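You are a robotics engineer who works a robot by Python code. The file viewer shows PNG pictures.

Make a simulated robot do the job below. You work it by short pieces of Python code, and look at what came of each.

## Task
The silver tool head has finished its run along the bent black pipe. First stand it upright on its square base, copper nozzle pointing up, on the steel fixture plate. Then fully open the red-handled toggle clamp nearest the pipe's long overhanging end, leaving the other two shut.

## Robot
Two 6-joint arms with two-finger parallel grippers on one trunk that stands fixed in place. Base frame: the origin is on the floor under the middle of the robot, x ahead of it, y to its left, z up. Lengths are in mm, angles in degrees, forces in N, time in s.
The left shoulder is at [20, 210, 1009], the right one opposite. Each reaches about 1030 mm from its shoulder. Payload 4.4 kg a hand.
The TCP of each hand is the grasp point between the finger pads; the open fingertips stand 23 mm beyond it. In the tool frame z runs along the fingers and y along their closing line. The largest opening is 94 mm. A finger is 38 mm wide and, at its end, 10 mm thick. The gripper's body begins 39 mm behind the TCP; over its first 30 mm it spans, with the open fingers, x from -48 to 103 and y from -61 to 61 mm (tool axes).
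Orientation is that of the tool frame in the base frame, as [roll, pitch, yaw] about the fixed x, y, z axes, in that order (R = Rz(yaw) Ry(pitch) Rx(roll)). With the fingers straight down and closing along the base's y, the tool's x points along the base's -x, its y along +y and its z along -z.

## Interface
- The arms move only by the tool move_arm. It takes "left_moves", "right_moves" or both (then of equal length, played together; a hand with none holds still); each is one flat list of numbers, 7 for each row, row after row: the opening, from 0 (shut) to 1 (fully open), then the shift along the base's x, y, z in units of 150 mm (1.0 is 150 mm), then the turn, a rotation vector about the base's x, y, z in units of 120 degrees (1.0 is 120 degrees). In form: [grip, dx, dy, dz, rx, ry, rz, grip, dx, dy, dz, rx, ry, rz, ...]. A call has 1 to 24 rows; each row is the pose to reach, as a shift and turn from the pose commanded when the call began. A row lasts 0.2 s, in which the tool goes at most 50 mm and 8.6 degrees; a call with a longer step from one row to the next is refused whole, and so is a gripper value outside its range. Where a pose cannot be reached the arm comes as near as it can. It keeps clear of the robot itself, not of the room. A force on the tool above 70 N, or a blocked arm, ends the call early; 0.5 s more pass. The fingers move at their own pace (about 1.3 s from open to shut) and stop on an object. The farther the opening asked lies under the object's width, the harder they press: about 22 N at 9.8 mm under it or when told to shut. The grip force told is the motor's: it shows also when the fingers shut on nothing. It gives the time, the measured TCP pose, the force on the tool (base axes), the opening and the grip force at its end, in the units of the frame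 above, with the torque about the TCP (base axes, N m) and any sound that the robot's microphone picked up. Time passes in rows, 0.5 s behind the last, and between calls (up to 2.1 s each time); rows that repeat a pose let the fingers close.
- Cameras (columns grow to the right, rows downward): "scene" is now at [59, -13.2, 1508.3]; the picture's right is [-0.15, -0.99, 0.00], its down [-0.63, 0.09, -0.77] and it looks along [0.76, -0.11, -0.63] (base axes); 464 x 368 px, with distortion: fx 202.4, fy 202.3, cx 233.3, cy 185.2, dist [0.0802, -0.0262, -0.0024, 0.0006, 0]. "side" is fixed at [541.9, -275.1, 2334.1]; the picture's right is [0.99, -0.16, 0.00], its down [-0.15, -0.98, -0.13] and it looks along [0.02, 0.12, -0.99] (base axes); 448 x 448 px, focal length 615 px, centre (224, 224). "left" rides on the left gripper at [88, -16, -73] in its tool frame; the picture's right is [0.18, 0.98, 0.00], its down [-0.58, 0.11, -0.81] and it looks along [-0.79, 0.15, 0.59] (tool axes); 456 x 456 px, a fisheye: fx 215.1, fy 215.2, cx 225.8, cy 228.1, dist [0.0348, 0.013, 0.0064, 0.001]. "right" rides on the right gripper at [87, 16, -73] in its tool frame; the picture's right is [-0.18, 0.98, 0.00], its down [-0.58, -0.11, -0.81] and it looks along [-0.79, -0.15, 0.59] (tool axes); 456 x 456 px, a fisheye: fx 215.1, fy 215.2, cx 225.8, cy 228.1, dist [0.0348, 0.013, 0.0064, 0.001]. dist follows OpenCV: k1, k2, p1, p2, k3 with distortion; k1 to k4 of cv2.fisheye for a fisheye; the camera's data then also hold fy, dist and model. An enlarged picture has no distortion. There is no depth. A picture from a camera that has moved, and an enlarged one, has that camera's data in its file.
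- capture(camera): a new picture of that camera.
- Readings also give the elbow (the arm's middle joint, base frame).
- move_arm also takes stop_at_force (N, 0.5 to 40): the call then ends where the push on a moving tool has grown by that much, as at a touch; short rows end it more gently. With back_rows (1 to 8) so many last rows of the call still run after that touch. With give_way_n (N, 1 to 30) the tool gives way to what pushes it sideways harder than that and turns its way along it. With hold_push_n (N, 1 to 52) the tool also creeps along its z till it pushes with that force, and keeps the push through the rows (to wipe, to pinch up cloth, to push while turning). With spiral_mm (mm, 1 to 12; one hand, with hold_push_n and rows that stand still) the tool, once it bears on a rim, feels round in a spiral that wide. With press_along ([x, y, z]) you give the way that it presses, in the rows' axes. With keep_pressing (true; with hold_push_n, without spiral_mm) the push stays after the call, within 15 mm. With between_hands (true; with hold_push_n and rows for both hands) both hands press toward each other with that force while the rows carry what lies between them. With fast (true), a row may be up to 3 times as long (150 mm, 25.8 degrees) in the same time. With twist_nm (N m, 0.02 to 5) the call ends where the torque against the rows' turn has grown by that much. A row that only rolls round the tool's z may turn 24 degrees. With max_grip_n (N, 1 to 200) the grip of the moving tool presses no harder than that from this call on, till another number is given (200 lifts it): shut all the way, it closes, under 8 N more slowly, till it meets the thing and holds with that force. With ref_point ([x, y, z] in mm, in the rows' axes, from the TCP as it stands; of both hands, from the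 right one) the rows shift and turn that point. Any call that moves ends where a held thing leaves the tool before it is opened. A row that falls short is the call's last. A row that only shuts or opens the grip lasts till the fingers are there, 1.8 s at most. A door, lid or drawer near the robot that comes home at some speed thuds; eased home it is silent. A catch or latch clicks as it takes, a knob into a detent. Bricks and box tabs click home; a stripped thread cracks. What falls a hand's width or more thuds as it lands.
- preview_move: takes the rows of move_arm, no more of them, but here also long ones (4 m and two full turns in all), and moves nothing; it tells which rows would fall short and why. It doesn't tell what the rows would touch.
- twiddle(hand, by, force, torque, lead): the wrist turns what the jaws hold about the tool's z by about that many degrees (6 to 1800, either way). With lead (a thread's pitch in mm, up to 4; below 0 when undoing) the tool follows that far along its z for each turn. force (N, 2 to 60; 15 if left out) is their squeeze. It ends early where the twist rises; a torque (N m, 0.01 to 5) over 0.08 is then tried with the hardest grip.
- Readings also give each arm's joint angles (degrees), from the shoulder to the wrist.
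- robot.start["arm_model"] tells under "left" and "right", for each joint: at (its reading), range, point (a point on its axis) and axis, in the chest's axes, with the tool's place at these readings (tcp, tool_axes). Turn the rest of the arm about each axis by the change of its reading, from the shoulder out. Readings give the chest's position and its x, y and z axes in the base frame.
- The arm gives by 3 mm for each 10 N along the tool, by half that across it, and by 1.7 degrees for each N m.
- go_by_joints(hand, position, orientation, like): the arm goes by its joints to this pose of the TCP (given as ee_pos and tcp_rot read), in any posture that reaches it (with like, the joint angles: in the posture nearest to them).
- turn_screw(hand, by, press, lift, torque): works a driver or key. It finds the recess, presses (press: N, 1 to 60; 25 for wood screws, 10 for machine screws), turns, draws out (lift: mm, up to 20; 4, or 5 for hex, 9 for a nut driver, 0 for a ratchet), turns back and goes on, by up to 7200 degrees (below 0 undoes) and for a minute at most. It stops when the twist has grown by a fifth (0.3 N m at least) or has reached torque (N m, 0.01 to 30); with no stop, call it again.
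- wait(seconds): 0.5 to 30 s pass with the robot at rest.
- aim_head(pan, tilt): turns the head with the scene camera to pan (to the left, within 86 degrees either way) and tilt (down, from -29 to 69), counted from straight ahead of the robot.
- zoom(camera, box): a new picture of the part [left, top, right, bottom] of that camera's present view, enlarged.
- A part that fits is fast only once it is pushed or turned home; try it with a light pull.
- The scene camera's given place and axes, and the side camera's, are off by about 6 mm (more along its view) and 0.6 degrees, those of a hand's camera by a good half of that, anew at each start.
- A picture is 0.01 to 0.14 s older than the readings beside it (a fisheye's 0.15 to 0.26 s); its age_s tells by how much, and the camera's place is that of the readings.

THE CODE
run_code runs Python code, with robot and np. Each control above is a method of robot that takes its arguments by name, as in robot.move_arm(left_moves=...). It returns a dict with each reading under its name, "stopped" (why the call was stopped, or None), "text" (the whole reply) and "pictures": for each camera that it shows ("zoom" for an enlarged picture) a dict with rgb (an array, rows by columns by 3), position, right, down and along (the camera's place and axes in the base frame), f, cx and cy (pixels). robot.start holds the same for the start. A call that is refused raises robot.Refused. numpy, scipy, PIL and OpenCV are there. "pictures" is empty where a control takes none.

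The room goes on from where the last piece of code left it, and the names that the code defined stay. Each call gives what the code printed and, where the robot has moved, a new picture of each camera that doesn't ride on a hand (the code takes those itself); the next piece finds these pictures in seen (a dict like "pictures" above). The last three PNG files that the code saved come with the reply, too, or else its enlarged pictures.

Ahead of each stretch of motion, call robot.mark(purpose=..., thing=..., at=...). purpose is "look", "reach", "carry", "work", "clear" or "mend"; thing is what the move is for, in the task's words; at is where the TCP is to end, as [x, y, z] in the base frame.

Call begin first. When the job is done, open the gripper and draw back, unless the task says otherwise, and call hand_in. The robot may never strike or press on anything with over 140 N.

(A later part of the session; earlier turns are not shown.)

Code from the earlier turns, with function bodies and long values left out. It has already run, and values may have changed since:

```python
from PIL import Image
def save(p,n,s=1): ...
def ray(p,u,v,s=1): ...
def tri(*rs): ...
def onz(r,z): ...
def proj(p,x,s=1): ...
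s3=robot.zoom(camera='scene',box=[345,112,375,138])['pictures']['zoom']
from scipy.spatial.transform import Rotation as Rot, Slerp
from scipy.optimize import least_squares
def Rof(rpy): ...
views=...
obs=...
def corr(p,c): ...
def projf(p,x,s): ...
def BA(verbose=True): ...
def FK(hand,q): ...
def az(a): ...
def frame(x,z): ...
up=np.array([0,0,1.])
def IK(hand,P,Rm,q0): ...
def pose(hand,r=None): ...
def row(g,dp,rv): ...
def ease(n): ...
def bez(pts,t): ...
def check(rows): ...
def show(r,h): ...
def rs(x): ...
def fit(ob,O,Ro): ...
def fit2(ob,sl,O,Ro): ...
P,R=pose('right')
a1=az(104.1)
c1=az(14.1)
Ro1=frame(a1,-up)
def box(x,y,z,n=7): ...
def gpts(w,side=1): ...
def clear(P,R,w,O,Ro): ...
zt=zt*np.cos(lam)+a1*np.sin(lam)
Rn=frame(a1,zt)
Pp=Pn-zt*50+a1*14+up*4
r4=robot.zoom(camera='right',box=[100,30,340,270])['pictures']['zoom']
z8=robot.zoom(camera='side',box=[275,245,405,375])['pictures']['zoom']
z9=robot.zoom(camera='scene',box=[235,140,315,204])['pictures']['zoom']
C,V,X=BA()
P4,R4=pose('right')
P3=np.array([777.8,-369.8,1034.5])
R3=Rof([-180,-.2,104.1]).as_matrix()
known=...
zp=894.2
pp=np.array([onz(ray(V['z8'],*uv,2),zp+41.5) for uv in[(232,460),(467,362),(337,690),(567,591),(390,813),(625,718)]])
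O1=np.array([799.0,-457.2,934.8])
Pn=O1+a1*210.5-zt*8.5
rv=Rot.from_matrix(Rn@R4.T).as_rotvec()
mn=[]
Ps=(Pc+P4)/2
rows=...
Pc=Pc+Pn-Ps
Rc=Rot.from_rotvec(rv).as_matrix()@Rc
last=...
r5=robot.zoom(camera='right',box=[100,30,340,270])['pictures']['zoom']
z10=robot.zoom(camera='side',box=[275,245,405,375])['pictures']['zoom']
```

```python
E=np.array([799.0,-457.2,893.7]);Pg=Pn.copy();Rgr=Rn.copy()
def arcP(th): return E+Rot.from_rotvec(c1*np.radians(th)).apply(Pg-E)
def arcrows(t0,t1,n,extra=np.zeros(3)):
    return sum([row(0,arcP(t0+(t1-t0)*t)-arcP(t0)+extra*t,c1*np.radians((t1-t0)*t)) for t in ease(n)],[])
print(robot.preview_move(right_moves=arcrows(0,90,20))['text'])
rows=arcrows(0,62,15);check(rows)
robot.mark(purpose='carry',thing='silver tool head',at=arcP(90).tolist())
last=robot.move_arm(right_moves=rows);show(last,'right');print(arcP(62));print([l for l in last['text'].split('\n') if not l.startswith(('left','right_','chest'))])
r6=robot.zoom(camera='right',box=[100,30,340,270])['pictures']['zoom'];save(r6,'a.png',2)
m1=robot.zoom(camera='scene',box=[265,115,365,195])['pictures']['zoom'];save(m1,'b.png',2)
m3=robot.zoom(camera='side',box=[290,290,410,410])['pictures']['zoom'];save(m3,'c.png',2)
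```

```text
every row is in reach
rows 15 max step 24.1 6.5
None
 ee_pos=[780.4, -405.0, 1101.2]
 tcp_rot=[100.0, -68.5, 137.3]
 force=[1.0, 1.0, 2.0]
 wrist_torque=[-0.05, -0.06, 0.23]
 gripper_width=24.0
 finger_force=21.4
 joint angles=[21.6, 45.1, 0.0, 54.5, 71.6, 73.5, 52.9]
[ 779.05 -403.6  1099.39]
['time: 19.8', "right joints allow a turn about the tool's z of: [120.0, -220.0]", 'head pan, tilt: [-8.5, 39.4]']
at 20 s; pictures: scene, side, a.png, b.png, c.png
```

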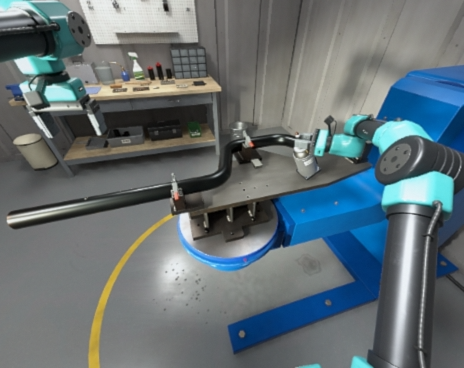

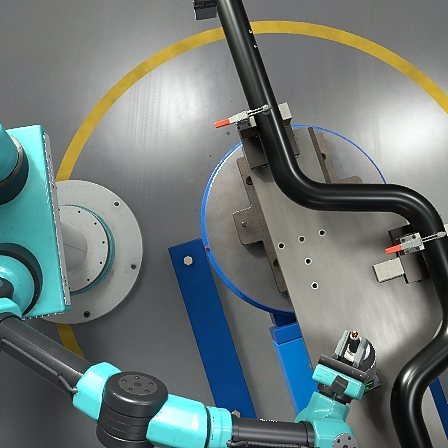

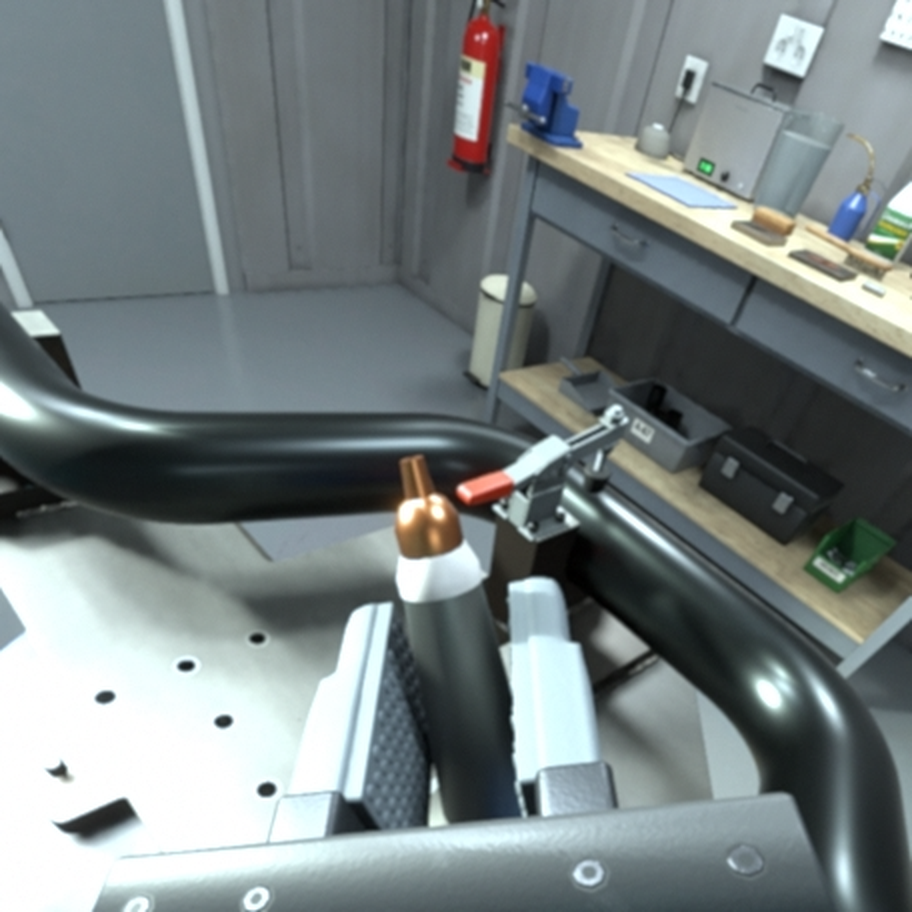

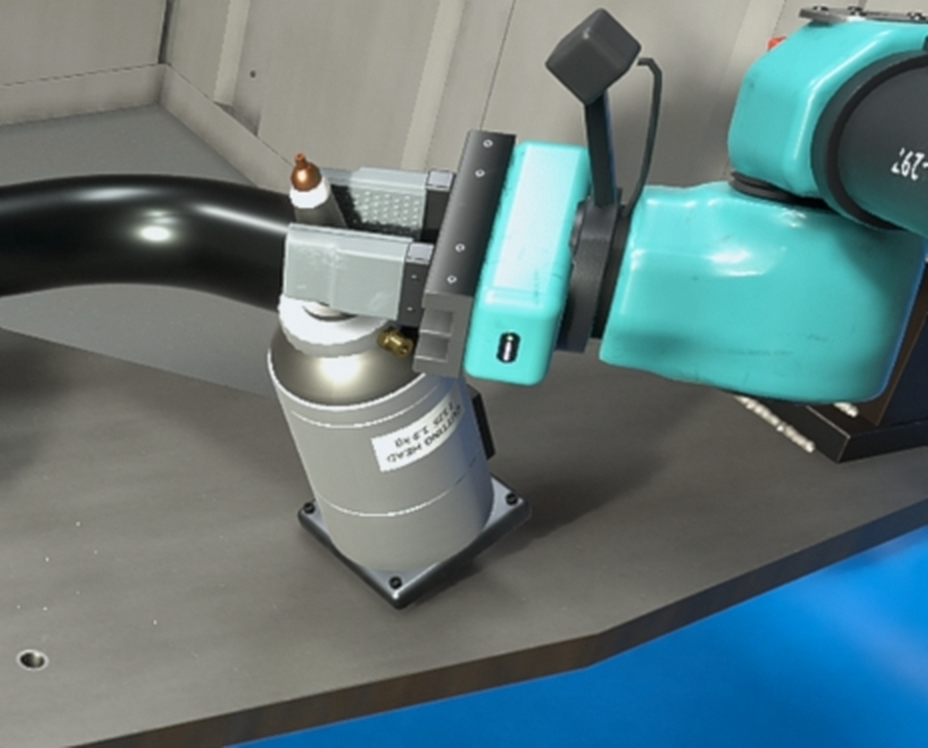

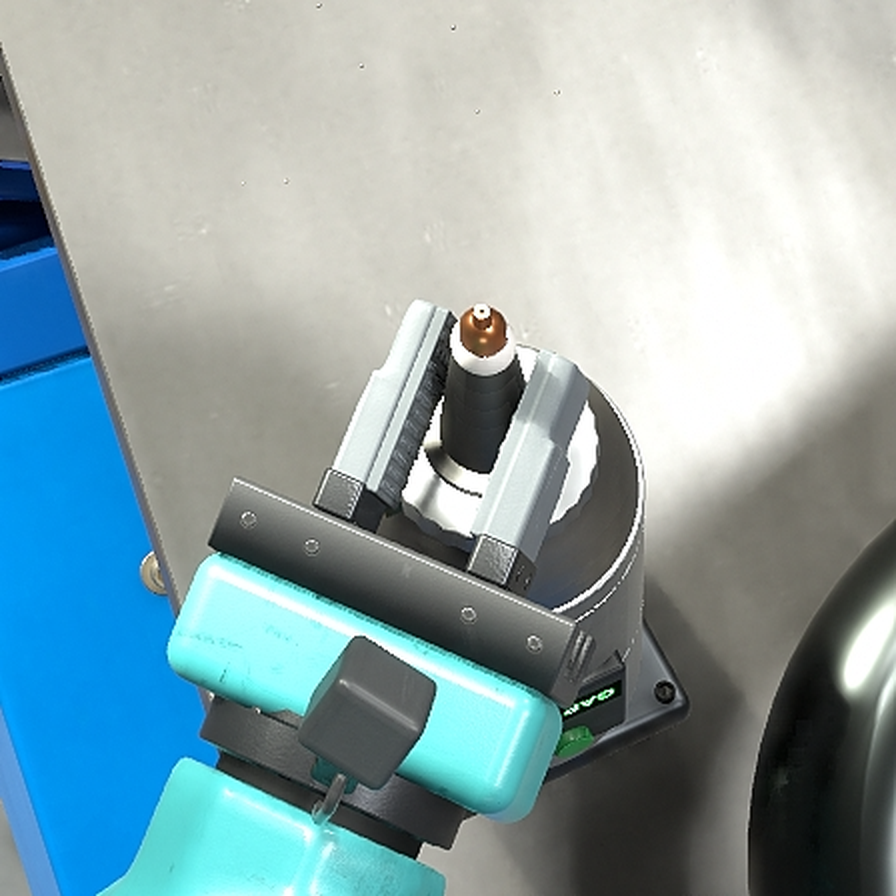

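```python
rows=arcrows(62,90,9);check(rows)
last=robot.move_arm(right_moves=rows);show(last,'right');print(arcP(90));print([l for l in last['text'].split('\n') if not l.startswith(('left','right_','chest'))])
r6=robot.zoom(camera='right',box=[100,30,340,270])['pictures']['zoom'];save(r6,'a.png',2)
m1=robot.zoom(camera='scene',box=[280,115,365,190])['pictures']['zoom'];save(m1,'b.png',2)
m3=robot.zoom(camera='side',box=[310,330,420,440])['pictures']['zoom'];save(m3,'c.png',2)
```

```text
rows 9 max step 18.1 4.9
None
 ee_pos=[802.6, -504.0, 1102.3]
 tcp_rot=[1.7, -75.0, -127.1]
 force=[0.6, 0.1, 2.4]
 wrist_torque=[-0.1, -0.13, 0.0]
 gripper_width=24.0
 finger_force=22.0
 joint angles=[29.6, 57.6, 0.0, 31.3, 88.5, 85.5, 79.3]
[ 804.2  -503.71 1102.  ]
['time: 21.9', "right joints allow a turn about the tool's z of: [90.0, -250.0]", 'head pan, tilt: [-8.5, 39.4]']
at 22 s; pictures: scene, side, a.png, b.png, c.png
```

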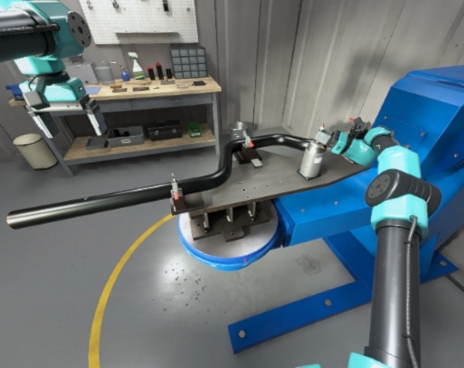

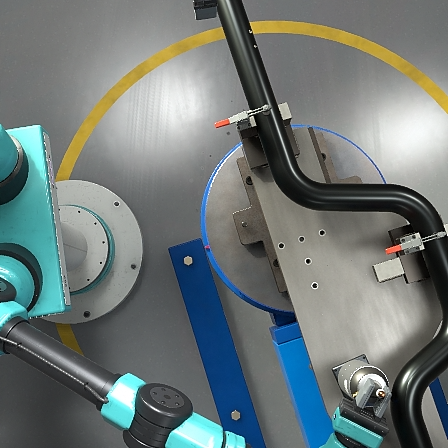

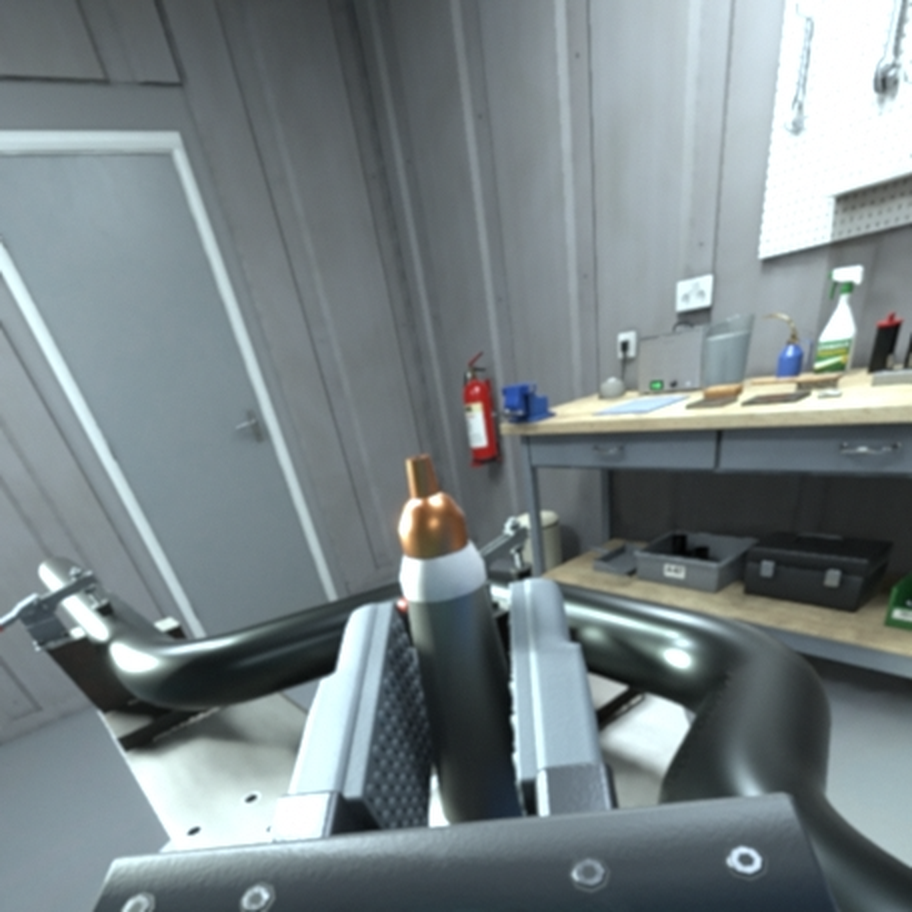

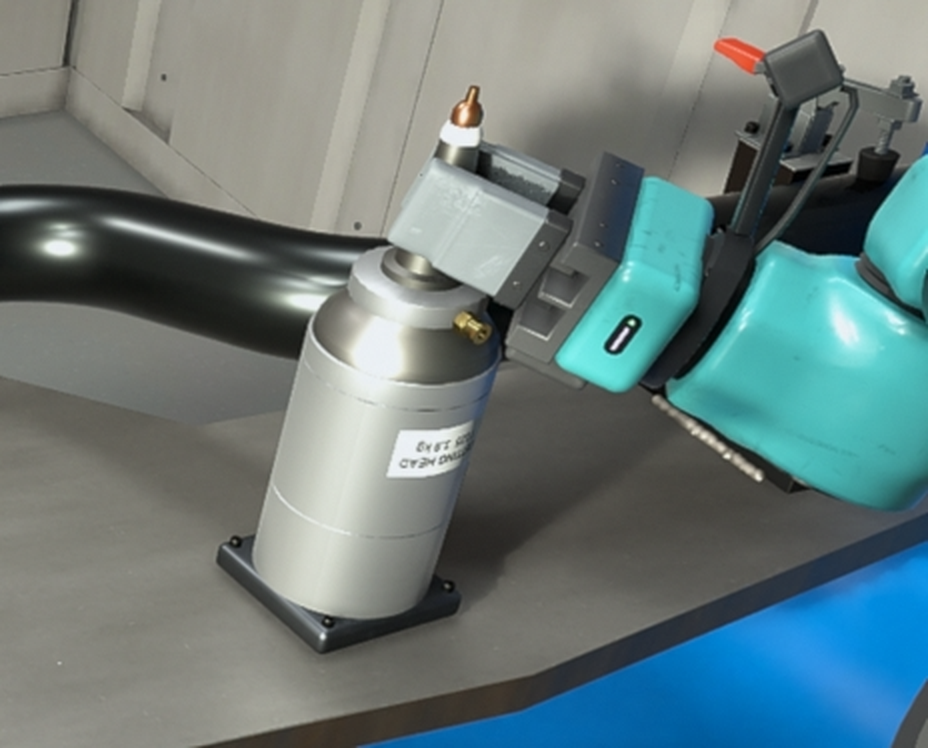

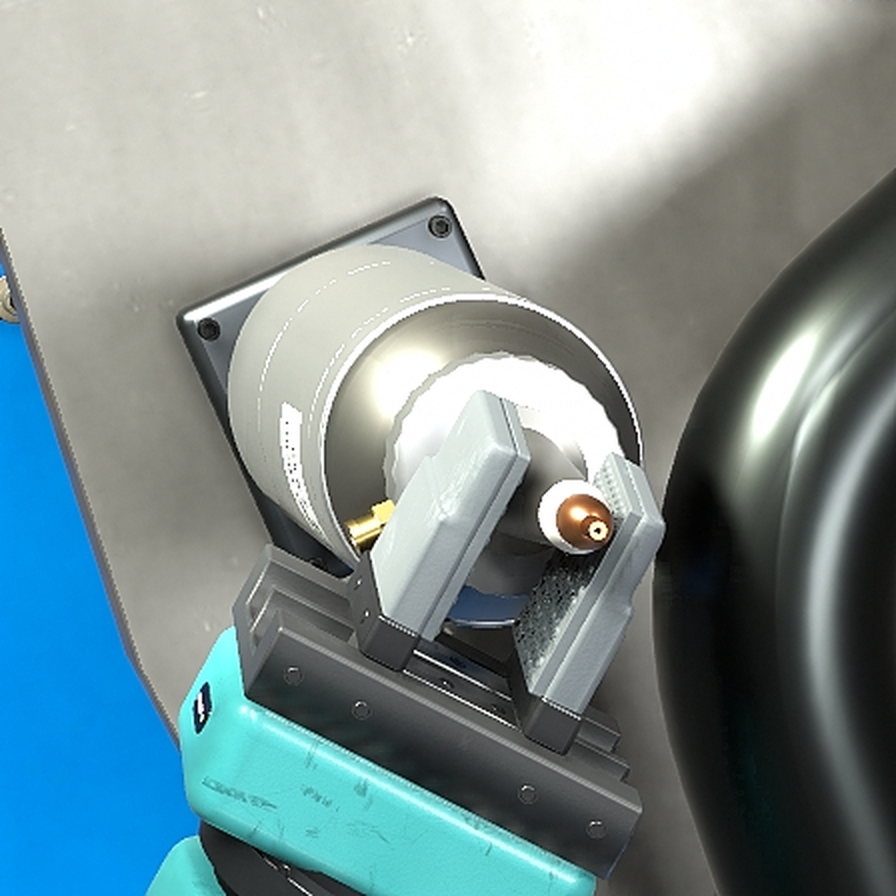

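```python
m1c=corr(m1,C['scene']);m3c=corr(m3,C['side'])
print('tip',tri(ray(m1c,475,88,2),ray(m3c,597,530,2)),[onz(ray(m1c,*uv,2),911.5) for uv in[(235,540),(328,620),(449,585)]])
K0=np.mean([X[k] for k in('cs1','cs2','cs3','cs4')],0);ua=7.9;uK=az(ua);vK=az(ua+90);RK=np.array([uK,vK,up]).T
for k in('cs1','cs2','cs3','cs4','spindle','tfL','tfR','seamL','seamR','redSL','redSR','redEL','redER'):print(k,(X[k]-K0)@RK)
print(K0)
s3c=corr(s3,C['scene'])
mp=np.array([[-12.2,-13.1,0],[12.2,-13.1,0],[12.2,13.1,0],[52.8,0,48.8],[9.8,-7.5,39],[9.8,7.5,39]]);ip=np.array([(261,409),(360,466),(485,446),(704,272),(452,249),(523,238)])
def f(x):
    Rk=Rot.from_euler('z',x[3],degrees=True).as_matrix();return np.r_[(projf(s3c,x[:3]+mp@Rk.T,2)-ip).ravel(),(x[2]-1003)/20]
s=least_squares(f,[1000,-850,1003,200]);print(s.x,s.fun)
Rk=Rot.from_euler('z',s.x[3],degrees=True).as_matrix()
def inplane(p,uv,v,o=None,Rm=None):
    o=K0 if o is None else o;Rm=RK if Rm is None else Rm
    c,d=ray(p,*uv,2);c=(c-o)@Rm;d=d@Rm;return c+d*(v-c[1])/d[1]
for n,uv,v in[('R1',(353,283),-7),('R2',(380,297),-9),('R3',(433,273),-9),('R4',(430,319),-7),('endtop',(160,166),-5),('endbot',(152,192),-5),('redtop',(277,226),-5),('redbot',(263,266),-5),('bar end top',(712,348),-4),('bar end bot',(703,402),-4),('pad',(612,570),0)]:print(n,inplane(s3c,uv,v,s.x[:3],Rk))
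for uv in[(503,590),(497,536),(478,495),(510,585)]:print('l1',inplane(V['l1'],uv,8.5))
cr=robot.capture(camera='right')['pictures']['right']
def fish(p,x):
    d=np.array(x)-p['position'];v=np.array([d@p['right'],d@p['down'],d@p['along']]);th=np.arctan2(np.hypot(*v[:2]),v[2]);k=[0.0348,0.013,0.0064,0.001]
    td=th*(1+k[0]*th**2+k[1]*th**4+k[2]*th**6+k[3]*th**8);return np.array([225.8,228.1])+215.1*td*v[:2]/np.hypot(*v[:2])
c=fish(cr,K0+[0,0,25]);print(c)
r7=robot.zoom(camera='right',box=[int(c[0]-30),int(c[1]-30),int(c[0]+30),int(c[1]+30)])['pictures']['zoom'];save(r7,'a.png',2)
```

```text
tip (array([ 806.8, -496.5, 1152.8]), array([0.7, 0.7])) [array([ 832.1, -452.8,  911.5]), array([ 763.6, -470.5,  911.5]), array([ 780.6, -539.7,  911.5])]
cs1 [-12.04 -13.08   0.1 ]
cs2 [ 12.32 -13.11   0.04]
cs3 [-12.32  13.18  -0.23]
cs4 [12.04 13.02  0.09]
spindle [52.38  0.61 48.83]
tfL [ 9.26  6.65 39.14]
tfR [ 9.65 -7.23 38.54]
seamL [-8.19  5.88 34.72]
seamR [-7.64 -5.67 33.33]
redSL [-30.39   4.74  26.96]
redSR [-30.31  -5.37  26.63]
redEL [-62.67   4.82  24.45]
redER [-62.57  -5.02  23.79]
[ 644.09  112.34 1003.71]
[ 973.97 -792.11 1038.66  188.88] [-0.15  0.11 -1.3  -1.98 -7.77 -1.39 -0.    9.51  5.44 -3.5   3.57 -3.16  1.78]
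R1 [-8.64 -7.   24.55]
R2 [-0.33 -9.   25.57]
R3 [ 8.35 -9.   33.53]
R4 [ 9.66 -7.   25.3 ]
endtop [-60.66  -5.    25.91]
endbot [-60.36  -5.    21.04]
redtop [-30.66  -5.    26.2 ]
redbot [-30.43  -5.    18.71]
bar end top [62.48 -4.   41.47]
bar end bot [65.04 -4.   32.92]
pad [58.53  0.   -1.35]
l1 [ 7.96  8.5  32.76]
l1 [-1.01  8.5  25.79]
l1 [-9.69  8.5  27.39]
l1 [ 8.38  8.5  28.5 ]
[ 77.52 177.08]
at 22 s; pictures: a.png
```

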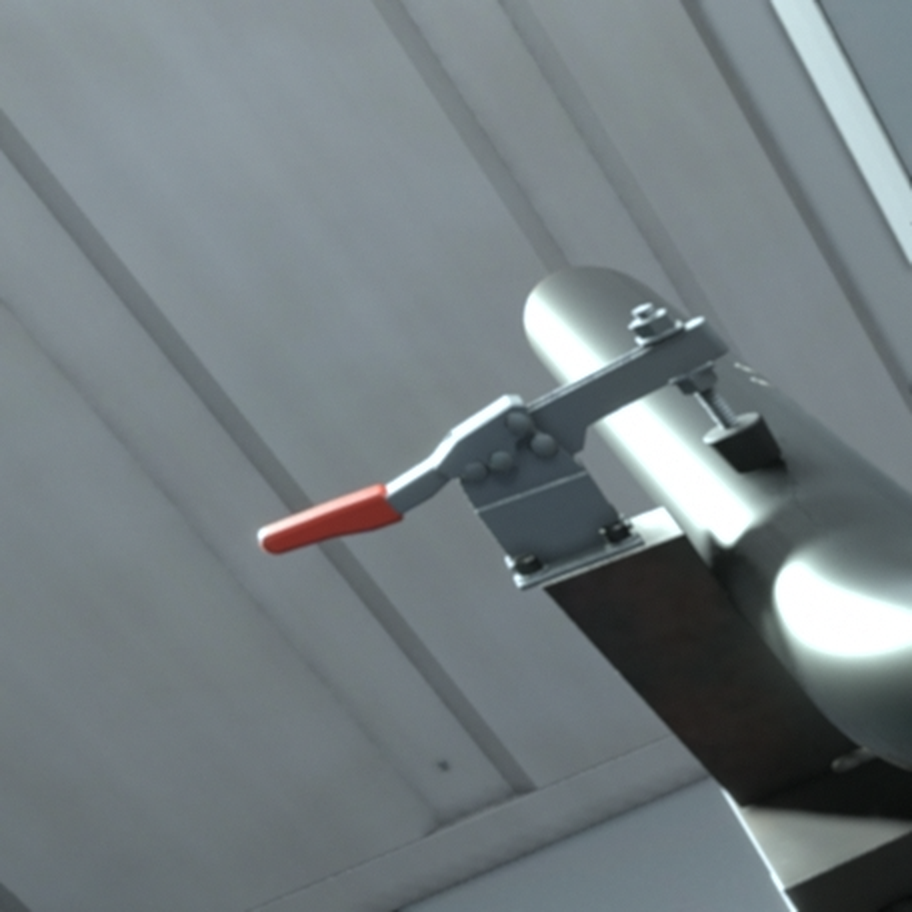

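```python
import cv2
views['r7']=(r7,'right',2)
obs['cs1']['r7']=(523,559);obs['cs2']['r7']=(613,527);obs['spindle']['r7']=(643,309)
C,V,X=BA(False);print(C)
K0=np.mean([X[k] for k in('cs1','cs2','cs3','cs4')],0);print(K0,X['h1'])
for k in('cs1','cs2','spindle'):print(k,projf(V['r7'],X[k],2),(X[k]-K0)@RK)
for n,uv,v in[('R1',(475,471),-7),('R2',(501,462),-9),('R3',(519,423),-9),('R4',(542,444),-7),('endtop',(262,535),-5),('endbot',(272,554),-5),('redtop',(386,493),-5),('redbot',(402,520),-5)]:print(n,inplane(V['r7'],uv,v))
def rect(p,name,v=-7,u=(-90,90),w=(-30,120),sc=5):
    U,W=np.meshgrid(np.arange(u[0],u[1],1/sc),np.arange(w[1],w[0],-1/sc))
    Pw=K0+U[...,None]*uK+v*vK+W[...,None]*up
    uv=projf(p,Pw,1).astype('float32');im=cv2.remap(np.asarray(p['rgb']).astype('uint8'),uv[...,0],uv[...,1],cv2.INTER_CUBIC)
    for a in range(u[0],u[1],10):
        for b in range(w[0],w[1],10):cv2.circle(im,(int((a-u[0])*sc),int((w[1]-b)*sc)),3 if a%50==0 and b%50==0 else 1,(255,255,0),-1)
    Image.fromarray(im).save(name)
rect(V['r7'],'a.png')
```

```text
{'side': array([-0.44,  0.79, -5.75, -0.08, -0.02,  0.19]), 'scene': array([-1.84,  2.82,  5.83, -0.47, -0.01,  0.23]), 'right': array([ 3.5 ,  5.68, -3.7 , -0.26,  0.1 , -0.23]), 'left': array([-0.35,  0.81, -4.6 , -0.17,  0.16, -0.23])}
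[ 643.47  112.38 1005.05] [ 693.36 -170.35  895.8 ]
cs1 [523.13 558.8 ] [-12.04 -13.12   0.09]
cs2 [612.78 526.83] [ 12.44 -13.05  -0.11]
spindle [643.37 310.37] [52.13  0.71 49.37]
R1 [-8.98 -7.   24.91]
R2 [-2.07 -9.   25.31]
R3 [ 7.62 -9.   33.35]
R4 [ 9.4  -7.   25.91]
endtop [-61.19  -5.    26.63]
endbot [-62.23  -5.    21.35]
redtop [-30.69  -5.    26.57]
redbot [-31.61  -5.    18.71]
at 22 s; pictures: a.png
```

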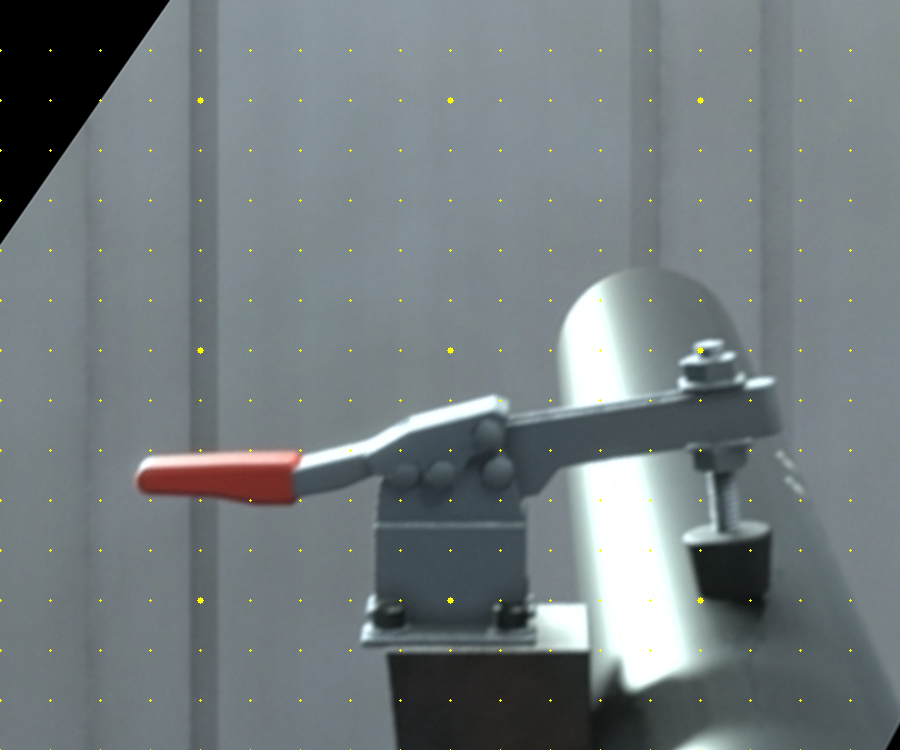

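```python
def K(u,w,v=0):return K0+uK*u+vK*v+up*w
gam=np.radians(15);zl=uK*np.cos(gam)-up*np.sin(gam);RL=frame(-up,zl)
edge=np.array([-19,0,23.])
def tcpL(u,w,Rm=None):return K(u,w)-(RL if Rm is None else Rm)@edge
PL0,RL0=pose('left');qL0=np.array(last['left_joint angles'])
for uw in[(-85,14),(-48,12),(-40,50),(-10,72)]:
    for q0 in([-20,30,0,120,0,-40,0],[-20,30,0,120,150,40,-150],[-20,30,0,120,-150,40,150]):
        q,c=IK('left',tcpL(*uw),RL,np.array(q0,float));_,_,pts,_=FK('left',q);print(uw,tcpL(*uw),q,round(c,1),pts[3],pts[5])
qL1,c=IK('left',tcpL(-85,12),RL,np.array([-20,30,0,120,0,-40,0.]))
n=22;Pf0,Rf0,_,_=FK('left',qL0)
for t in ease(n):
    p,Rm,pts,_=FK('left',qL0+(qL1-qL0)*t);print(p,Rm[:,2],((p+Rm@[-19,0,23]-K0)@RK))
```

```text
(-85, 14) [ 532.4    96.97 1006.65] [-30.23  34.97   0.   133.31  45.09 -70.15 -28.7 ] 0.0 [ 280.48  189.28 1398.09] [ 363.04   73.43 1052.37]
(-85, 14) [ 532.4    96.97 1006.65] [   2.73   27.41    0.    139.45  164.     55.6  -172.  ] 6045.7 [ 271.27  355.72 1376.25] [ 379.49  174.73 1063.55]
(-85, 14) [ 532.4    96.97 1006.65] [ -12.6    33.82   -0.    146.08 -154.82   78.52  159.69] 0.0 [ 307.12  273.68 1373.66] [ 363.1    73.43 1052.6 ]
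(-48, 12) [ 569.05  102.05 1004.65] [-27.17  36.06  -0.   128.48  42.93 -66.96 -30.94] 0.0 [ 294.22  197.7  1388.88] [ 399.69   78.51 1050.37]
(-48, 12) [ 569.05  102.05 1004.65] [   2.8    29.57    0.    133.91  164.     52.71 -172.  ] 5640.8 [ 285.95  353.36 1366.74] [ 415.06  175.8  1060.07]
(-48, 12) [ 569.05  102.05 1004.65] [ -10.57   35.01   -0.    140.71 -156.45   74.68  157.99] 0.0 [ 316.63  279.85 1364.8 ] [ 399.75   78.52 1050.6 ]
(-40, 50) [ 576.98  103.15 1042.65] [-27.79  31.55   0.   125.95  45.94 -62.08 -36.55] 0.0 [ 267.24  215.44 1407.03] [ 407.61   79.6  1088.37]
(-40, 50) [ 576.98  103.15 1042.65] [   1.25   25.13   -0.    131.73  164.     46.11 -172.  ] 5357.3 [ 255.55  352.6  1387.7 ] [ 422.26  178.35 1097.71]
(-40, 50) [ 576.98  103.15 1042.65] [ -12.2    30.43    0.    139.08 -153.92   69.13  155.05] 0.0 [ 285.93  285.71 1387.1 ] [ 407.67   79.62 1088.6 ]
(-10, 72) [ 606.69  107.27 1064.65] [-26.28  30.4   -0.   120.68  47.05 -57.18 -41.42] 0.0 [ 263.76  226.64 1408.81] [ 437.33   83.71 1110.38]
(-10, 72) [ 606.69  107.27 1064.65] [   0.41   24.67   -0.    126.33  164.     40.49 -172.  ] 4961.9 [ 252.29  350.   1390.68] [ 451.12  180.07 1118.94]
(-10, 72) [ 606.69  107.27 1064.65] [ -11.91   29.3     0.    134.17 -153.05   63.69  152.17] 0.0 [ 278.78  290.26 1391.09] [ 437.39   83.75 1110.6 ]
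[ 594.1   287.51 1290.29] [ 0.01 -0.01 -1.  ] [ -5.89 177.3  262.38]
[ 599.48  277.84 1282.55] [ 0.03 -0.03 -1.  ] [ -1.58 166.01 255.05]
[ 607.68  261.84 1270.13] [ 0.06 -0.07 -1.  ] [  4.8  147.46 243.37]
[ 617.69  239.78 1253.74] [ 0.1  -0.12 -0.99] [ 12.22 122.22 228.11]
[ 628.27  212.38 1234.31] [ 0.15 -0.19 -0.97] [ 19.5   91.34 210.27]
[ 638.18  180.88 1212.9 ] [ 0.2  -0.27 -0.94] [ 25.56  56.47 190.93]
[ 646.38  147.12 1190.52] [ 0.26 -0.35 -0.9 ] [ 29.64  19.87 171.1 ]
[ 652.15  113.42 1168.01] [ 0.33 -0.42 -0.84] [ 31.41 -15.81 151.49]
[ 655.15   82.32 1145.87] [ 0.4  -0.48 -0.78] [ 30.91 -47.77 132.44]
[ 655.24   56.17 1124.33] [ 0.48 -0.52 -0.71] [ 28.36 -73.57 113.98]
[ 652.4    36.81 1103.45] [ 0.56 -0.53 -0.64] [ 23.93 -91.41  95.99]
[ 646.58   25.2  1083.37] [ 0.64 -0.5  -0.58] [  17.61 -100.45   78.48]
[ 637.76   21.38 1064.47] [ 0.72 -0.45 -0.52] [   9.24 -100.89   61.81]
[ 626.08   24.46 1047.4 ] [ 0.8  -0.38 -0.48] [ -1.26 -93.89  46.68]
[ 611.99   32.87 1032.91] [ 0.85 -0.29 -0.44] [-13.72 -81.31  33.88]
[ 596.31   44.67 1021.56] [ 0.9  -0.19 -0.4 ] [-27.57 -65.41  24.05]
[ 580.15   57.83 1013.54] [ 0.93 -0.1  -0.37] [-41.92 -48.45  17.38]
[ 564.78   70.61 1008.55] [ 0.94 -0.02 -0.33] [-55.67 -32.4   13.59]
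[ 551.43   81.64 1005.96] [ 0.95  0.05 -0.3 ] [-67.71 -18.74  11.97]
[ 541.12   90.02 1004.93] [ 0.96  0.09 -0.28] [-77.06  -8.47  11.67]
[ 534.62   95.21 1004.67] [ 0.96  0.12 -0.26] [-82.98  -2.14  11.87]
[ 532.4    96.97 1004.65] [ 0.96  0.13 -0.26] [-85.  -0.  12.]
at 22 s; pictures: none, as the robot has not moved
```

```python
def RLof(a,g):
    g=np.radians(g);z=az(a)*np.cos(g)-up*np.sin(g);return frame(az(a-90),z)
for a,g in[(-82,10),(-67,15),(-60,20),(-50,20)]:
    Rm=RLof(a,g);q=qL0.copy();rvL=Rot.from_matrix(Rm@RL0.T).as_rotvec();Tg=K(-67,0,10);print(a,g,np.degrees(np.linalg.norm(rvL)))
    for t in np.linspace(0,1,21)[1:]:
        q,c=IK('left',PL0+(Tg-PL0)*t,Rot.from_rotvec(rvL*t).as_matrix()@RL0,q)
        if round(t*20)%5==0:print('  ',q,round(c,1))
    _,_,pts,axs=FK('left',q);print('  wrist',(pts[5]-K0)@RK,'elbow',pts[3],axs[5]@RK)
    q,c=IK('left',K(-27,66,10),Rm,q);_,_,pts,axs=FK('left',q);print('  end',q,c,(pts[5]-K0)@RK)
for uv in[(250,205),(600,145)]: pass
print([(onz(ray(V['z3'],*uv,2),975)-K0)@RK for uv in[(325,0),(560,0),(480,450),(715,440)]])
```

```text
-82 10 80.32519200186212
   [-10.98  18.71   0.    83.83  -0.45  75.78  12.46] 0.0
   [-6.23 20.29 -0.   92.23 21.69 63.04 -0.17] 0.0
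   [ -0.62  26.1   -0.    98.39  48.21  58.48 -22.53] 0.0
   [  4.47  36.77   0.   102.43  72.53  65.02 -47.22] 0.0
  wrist [-67.39 184.3   30.81] elbow [ 331.66  351.51 1328.63] [-0.73  0.12 -0.67]
  end [  2.04  34.1    0.    93.94  69.25  67.02 -35.04] 4.981191938862709e-26 [-27.4  184.3   96.78]
-67 15 77.92965224868335
   [-11.65  17.61   0.    85.98  -2.73  72.31  16.53] 0.0
   [-7.76 17.96  0.   96.33 18.08 54.47  6.94] 0.0
   [ -2.3   22.62   0.   103.59  49.44  44.89 -18.5 ] 0.0
   [  4.19  32.62   0.   109.52  83.93  50.93 -52.36] 0.0
  wrist [-111.61  175.02   45.89] elbow [ 305.72  355.72 1350.18] [-0.81 -0.05 -0.59]
  end [  1.02  29.44   0.   101.11  76.58  50.74 -37.14] 2.774177307252828e-26 [-71.63 175.03 111.86]
-60 20 75.37266925220304
   [-12.17  17.25   0.    86.93  -4.55  71.12  19.08] 0.0
   [-9.07 17.07  0.   98.23 13.96 50.94 12.78] 0.0
   [ -4.36  21.07  -0.   105.83  46.02  37.65 -12.04] 0.0
   [  2.88  30.36   0.   112.21  88.46  42.09 -52.94] 0.0
  wrist [-129.64  164.05   60.62] elbow [ 291.27  352.67 1363.01] [-0.82 -0.11 -0.57]
  end [ -0.79  27.13   0.   103.62  77.49  41.01 -34.76] 4.2667338371656016e-26 [-89.66 164.05 126.58]
-50 20 79.30622401278899
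   [-12.44  16.57   0.    88.23  -5.59  68.91  21.66] 0.0
   [ -9.86  15.79  -0.   100.88  11.85  45.55  17.86] 0.0
   [ -5.3   19.59   0.   108.72  49.1   29.41 -10.76] 0.0
   [  3.55  29.33   0.   116.76 104.57  37.96 -64.53] 0.0
  wrist [-155.43  150.83   60.63] elbow [ 284.13  356.92 1366.63] [-0.84 -0.36 -0.4 ]
  end [ -0.79  25.59  -0.   107.63  90.51  33.4  -43.23] 1.1379620107037325e-23 [-115.45  150.83  126.6 ]
[array([ 27.17, 101.05, -30.05]), array([ 90.69,  81.53, -30.05]), array([ 29.92, -36.34, -30.05]), array([ 93.55, -52.84, -30.05])]
at 22 s; pictures: none, as the robot has not moved
```

```python
PR,RR=pose('right');dR=RR[:,2].copy();dR[2]=0;dR/=np.linalg.norm(dR)
Oup=np.array([806.5,-496.3,894.5]);Rup=Rot.from_rotvec(c1*np.pi/2).as_matrix()@Ro1
PRt=np.array([680.,-560,1150]);rvR=np.cross(up,dR)*np.radians(15)
rows=row(.6,[0,0,0],np.zeros(3));mn=[];q=last['right_joint angles']
for t in ease(8):
    Pt=bez([PR,PR-dR*75+up*12,PRt],t);Rm=Rot.from_rotvec(rvR*t).as_matrix()@RR;mn.append(clear(Pt,Rm,56,Oup,Rup));rows+=row(.6,Pt-PR,rvR*t)
print(np.array(mn),Rm[:,2]);print(robot.preview_move(right_moves=rows)['text'])
RL=RLof(ua-90,10);edge=np.array([-19,-10,10.])
def tcpL(u,w,v=0):return K(u,w,v)-RL@edge
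PL0,RL0=pose('left');PLp=tcpL(-45,9,32);rvL=Rot.from_matrix(RL@RL0.T).as_rotvec()
rowsL=sum([row(max(0,1-1.4*t),bez([PL0,PLp+vK*90+up*25,PLp],t)-PL0,rvL*t) for t in ease(16)],[]);check(rowsL);print(robot.preview_move(left_moves=rowsL)['text'])
robot.mark(purpose='clear',thing='silver tool head',at=PRt.tolist())
last=robot.move_arm(right_moves=rows);show(last,'right');print([l for l in last['text'].split('\n') if not l.startswith(('left','right_','chest'))])
save(robot.zoom(camera='scene',box=[280,115,365,190])['pictures']['zoom'],'a.png',2)
def sidepic():
    cr=robot.capture(camera='right')['pictures']['right'];c=fish(cr,K(-10,45))
    return robot.zoom(camera='right',box=[int(c[0]-32),int(c[1]-32),int(c[0]+32),int(c[1]+32)])['pictures']['zoom']
if last['stopped'] is None:
    robot.mark(purpose='reach',thing='red-handled toggle clamp nearest the overhanging end',at=tcpL(-45,18).tolist())
    last=robot.move_arm(left_moves=rowsL);show(last,'left');print(PLp)
    r8=sidepic();save(r8,'b.png',2)
    l3=robot.zoom(camera='left',box=[130,50,330,250])['pictures']['zoom'];save(l3,'c.png',2)
```

```text
[[ 14.8  10.1 157.2]
 [ 16.8  20.5 162.7]
 [ 23.5  30.9 172. ]
 [ 41.   45.8 184.7]
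 [ 62.1  65.6 199.2]
 [ 80.   79.5 213. ]
 [ 92.9  91.2 222.9]
 [ 97.7  95.4 226.6]] [ 0.58  0.82 -0.  ]
every row is in reach
rows 16 max step 36.3 7.8
every row is in reach
None
 ee_pos=[678.1, -562.0, 1149.1]
 tcp_rot=[37.7, -89.8, -163.5]
 force=[-0.2, -0.2, -0.1]
 wrist_torque=[0.01, 0.03, -0.03]
 gripper_width=56.5
 finger_force=0.2
 joint angles=[35.4, 38.9, 0.0, 52.4, 74.1, 87.5, 77.1]
['time: 24.6', "right joints allow a turn about the tool's z of: [90.0, -250.0]", 'head pan, tilt: [-8.5, 39.4]']
None
 ee_pos=[573.9, 145.2, 1006.2]
 tcp_rot=[-100.1, -0.2, -172.3]
 force=[-0.7, 0.5, 0.6]
 wrist_torque=[0.02, 0.03, 0.02]
 gripper_width=0.0
 finger_force=15.7
 joint angles=[7.2, 35.9, 0.0, 101.7, 69.7, 67.4, -46.0]
[ 574.09  146.75 1005.94]
at 28 s; pictures: scene, side, a.png, b.png, c.png
```

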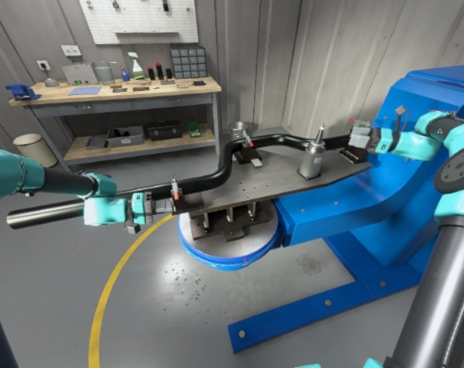

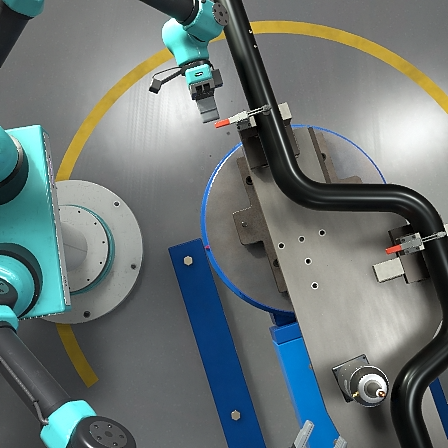

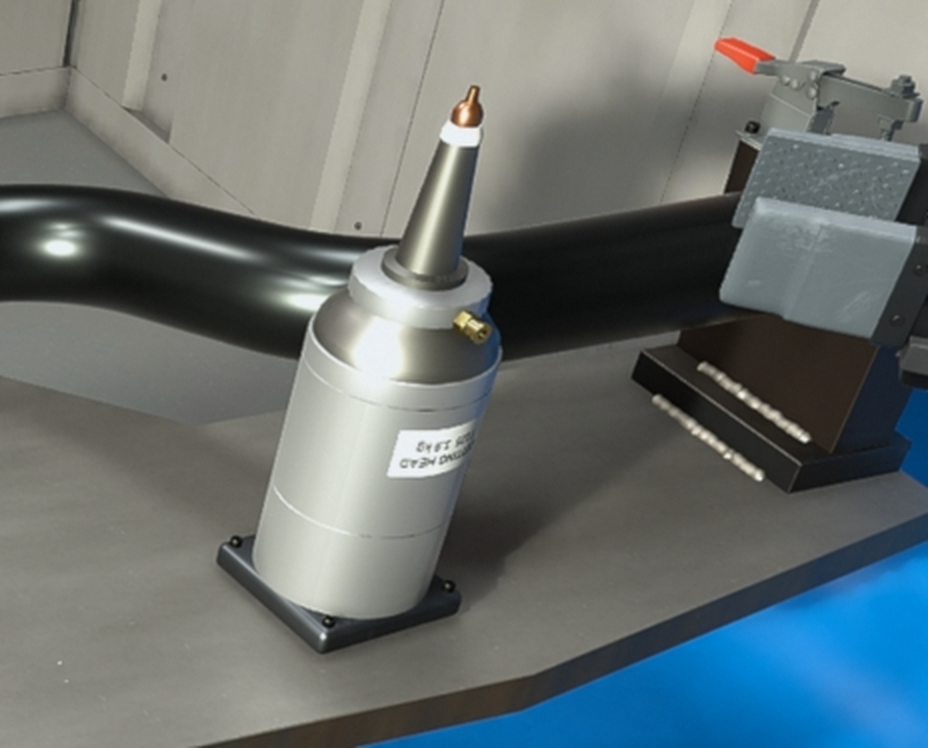

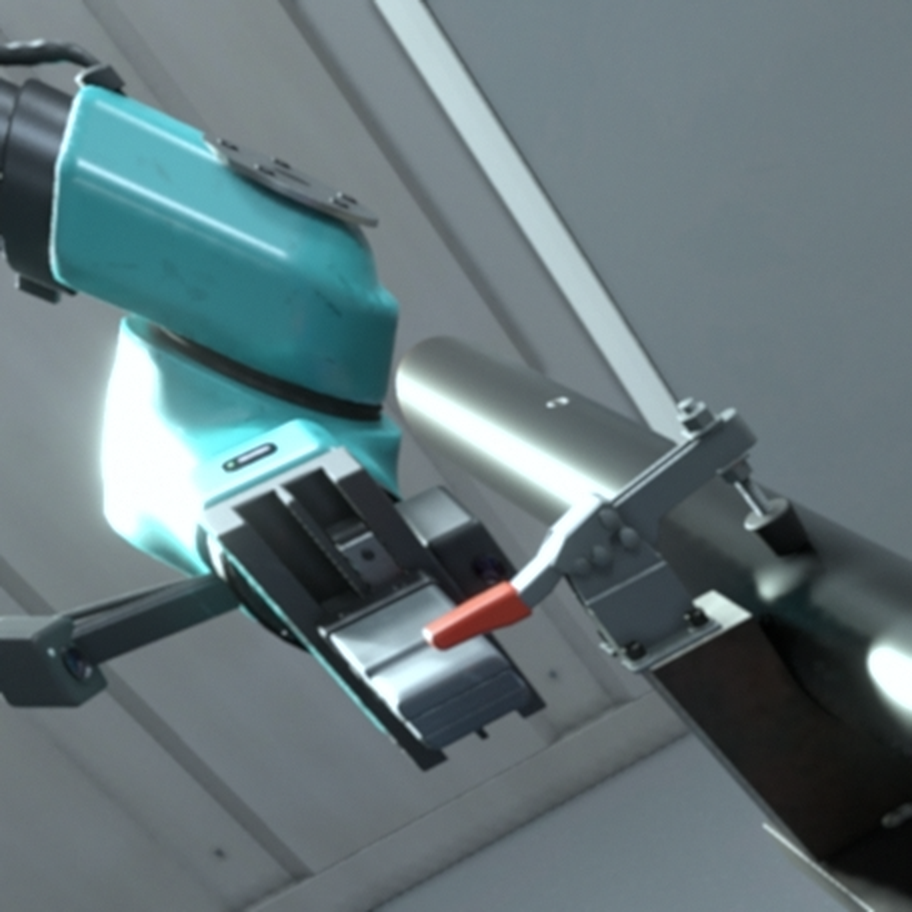

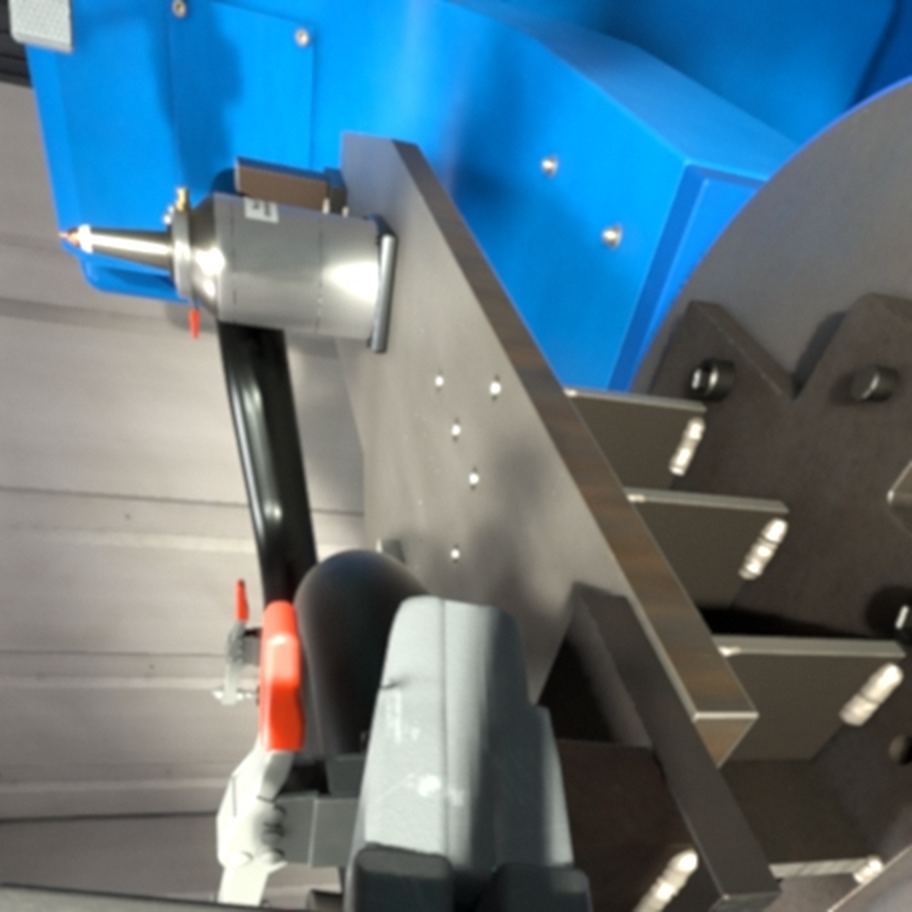

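```python
l3c=corr(l3,C['left']);PL,RLm=pose('left')
for n,p in dict(endtop=K(-62,26,5),endbot=K(-62,21,5),endtopR=K(-62,26,-5),sttop=K(-30.5,26.6,5),stbot=K(-31,18.7,5),fing=PL+RLm@[19,0,23]).items():print(n,projf(l3c,p,2),projf(l3,p,2))
r8c=corr(r8,C['right'])
for n,p in dict(cs1=X['cs1'],cs2=X['cs2'],sp=X['spindle'],f1=PL+RLm@[19,0,23],f2=PL+RLm@[-19,0,23]).items():print(n,projf(r8c,p,2))
t1=corr(robot.zoom(camera='side',box=[185,70,285,170])['pictures']['zoom'],C['side']);save(t1,'a.png',2)
for n,p in dict(e=K(-62,26,5),f1=PL+RLm@[19,0,23],f2=PL+RLm@[-19,0,23]).items():print(n,projf(t1,p,2))
rect(r8c,'b.png')
```

```text
endtop [268.51 636.96] [262.33 638.02]
endbot [295.48 637.91] [290.25 638.9 ]
endtopR [266.23 602.83] [260.17 602.93]
sttop [264.39 748.22] [259.68 752.7 ]
stbot [300.47 746.64] [296.81 750.9 ]
fing [454.1  599.25] [453.8  597.64]
cs1 [625.38 637.71]
cs2 [688.95 604.84]
sp [681.95 396.49]
f1 [412.68 721.47]
f2 [515.05 668.66]
e [265.51 472.94]
f1 [168.04 476.72]
f2 [313.81 433.97]
at 28 s; pictures: a.png, b.png
```

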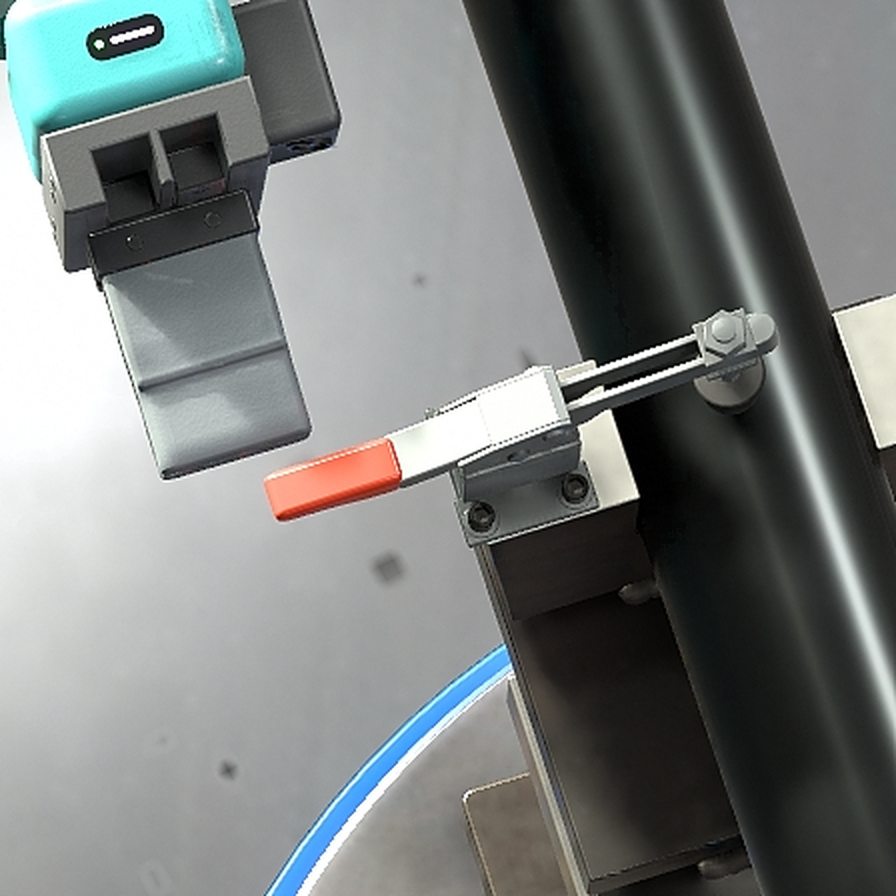

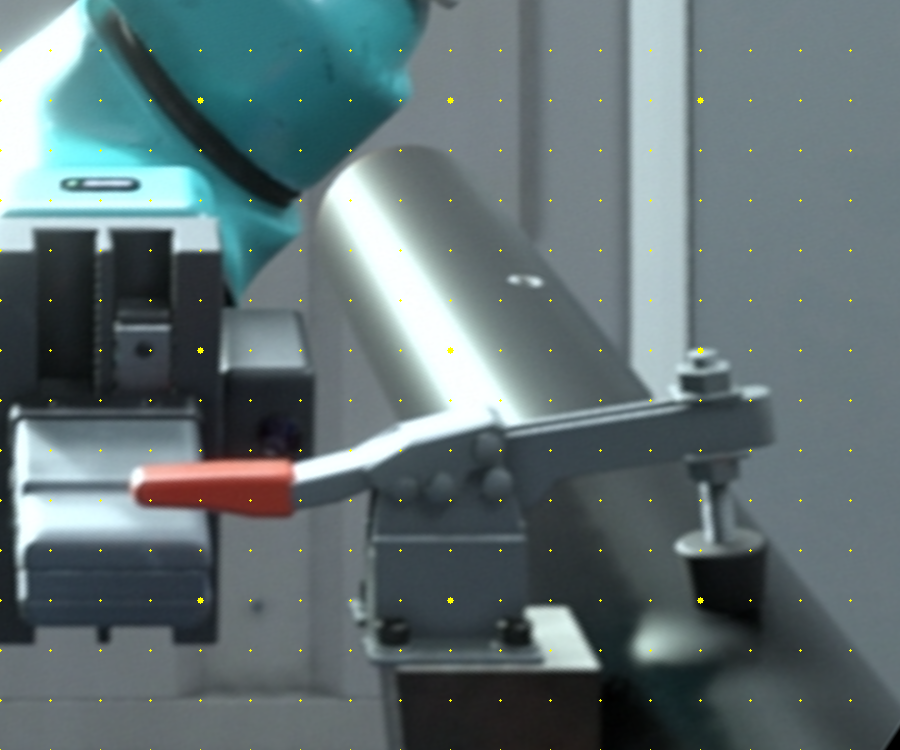

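```python
def other(r):print([l for l in r['text'].split('\n') if not l.startswith(('left_','right','chest','head'))])
cur=np.array([-45,9,31.])
def kd(a,b):d=np.array(a,float)-b;return uK*d[0]+up*d[1]+vK*d[2]
tg=np.array([-45.5,14,0.])
rows=sum([row(0,kd(bez([cur,[-45,8,3],tg],t),cur),np.zeros(3)) for t in ease(4)],[])
last=robot.move_arm(left_moves=rows);show(last,'left');cur=tg
def arcK(a,r=43.5):a=np.radians(a);return np.array([-2-r*np.cos(a),25+r*np.sin(a),0])
if last['stopped'] is None and np.linalg.norm(last['left_force'])<5:
    robot.mark(purpose='work',thing='red-handled toggle clamp nearest the overhanging end',at=tcpL(*arcK(70)).tolist())
    rows=sum([row(0,kd(arcK(a),cur),np.zeros(3)) for a in np.linspace(-8,42,9)],[])
    last=robot.move_arm(left_moves=rows,stop_at_force=40);show(last,'left');other(last)
    PL,RLm=pose('left');print((PL+RLm@edge-K0)@RK,arcK(42))
r9=corr(sidepic(),C['right']);rect(r9,'a.png')
save(robot.zoom(camera='side',box=[185,70,285,170])['pictures']['zoom'],'b.png',2)
```

```text
None
 ee_pos=[578.2, 116.9, 1012.0]
 tcp_rot=[-100.2, -0.1, -172.3]
 force=[0.5, 1.0, 0.1]
 wrist_torque=[0.0, 0.01, -0.04]
 gripper_width=0.0
 finger_force=14.9
 joint angles=[4.3, 36.3, 0.0, 101.8, 71.7, 65.3, -45.8]
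stopped in row 6 (left hand): the force on the tool changed by as much as was asked; the commanded pose now lies on the row's line, as far along as the tool got
 ee_pos=[578.7, 115.0, 1024.3]
 tcp_rot=[-100.2, -0.7, -172.5]
 force=[0.0, 0.7, 0.5]
 wrist_torque=[-0.01, -0.01, -0.01]
 gripper_width=0.0
 finger_force=15.4
 joint angles=[3.7, 35.2, 0.0, 101.6, 71.4, 65.4, -43.7]
['time: 30.9', "left joints allow a turn about the tool's z of: [120.0, -210.0]", "stopped in row 6 (left hand): the force on the tool changed by as much as was asked; the commanded pose now lies on the row's line, as far along as the tool got"]
[-44.78  -0.25  27.09] [-34.33  54.11   0.  ]
at 31 s; pictures: scene, side, a.png, b.png
```

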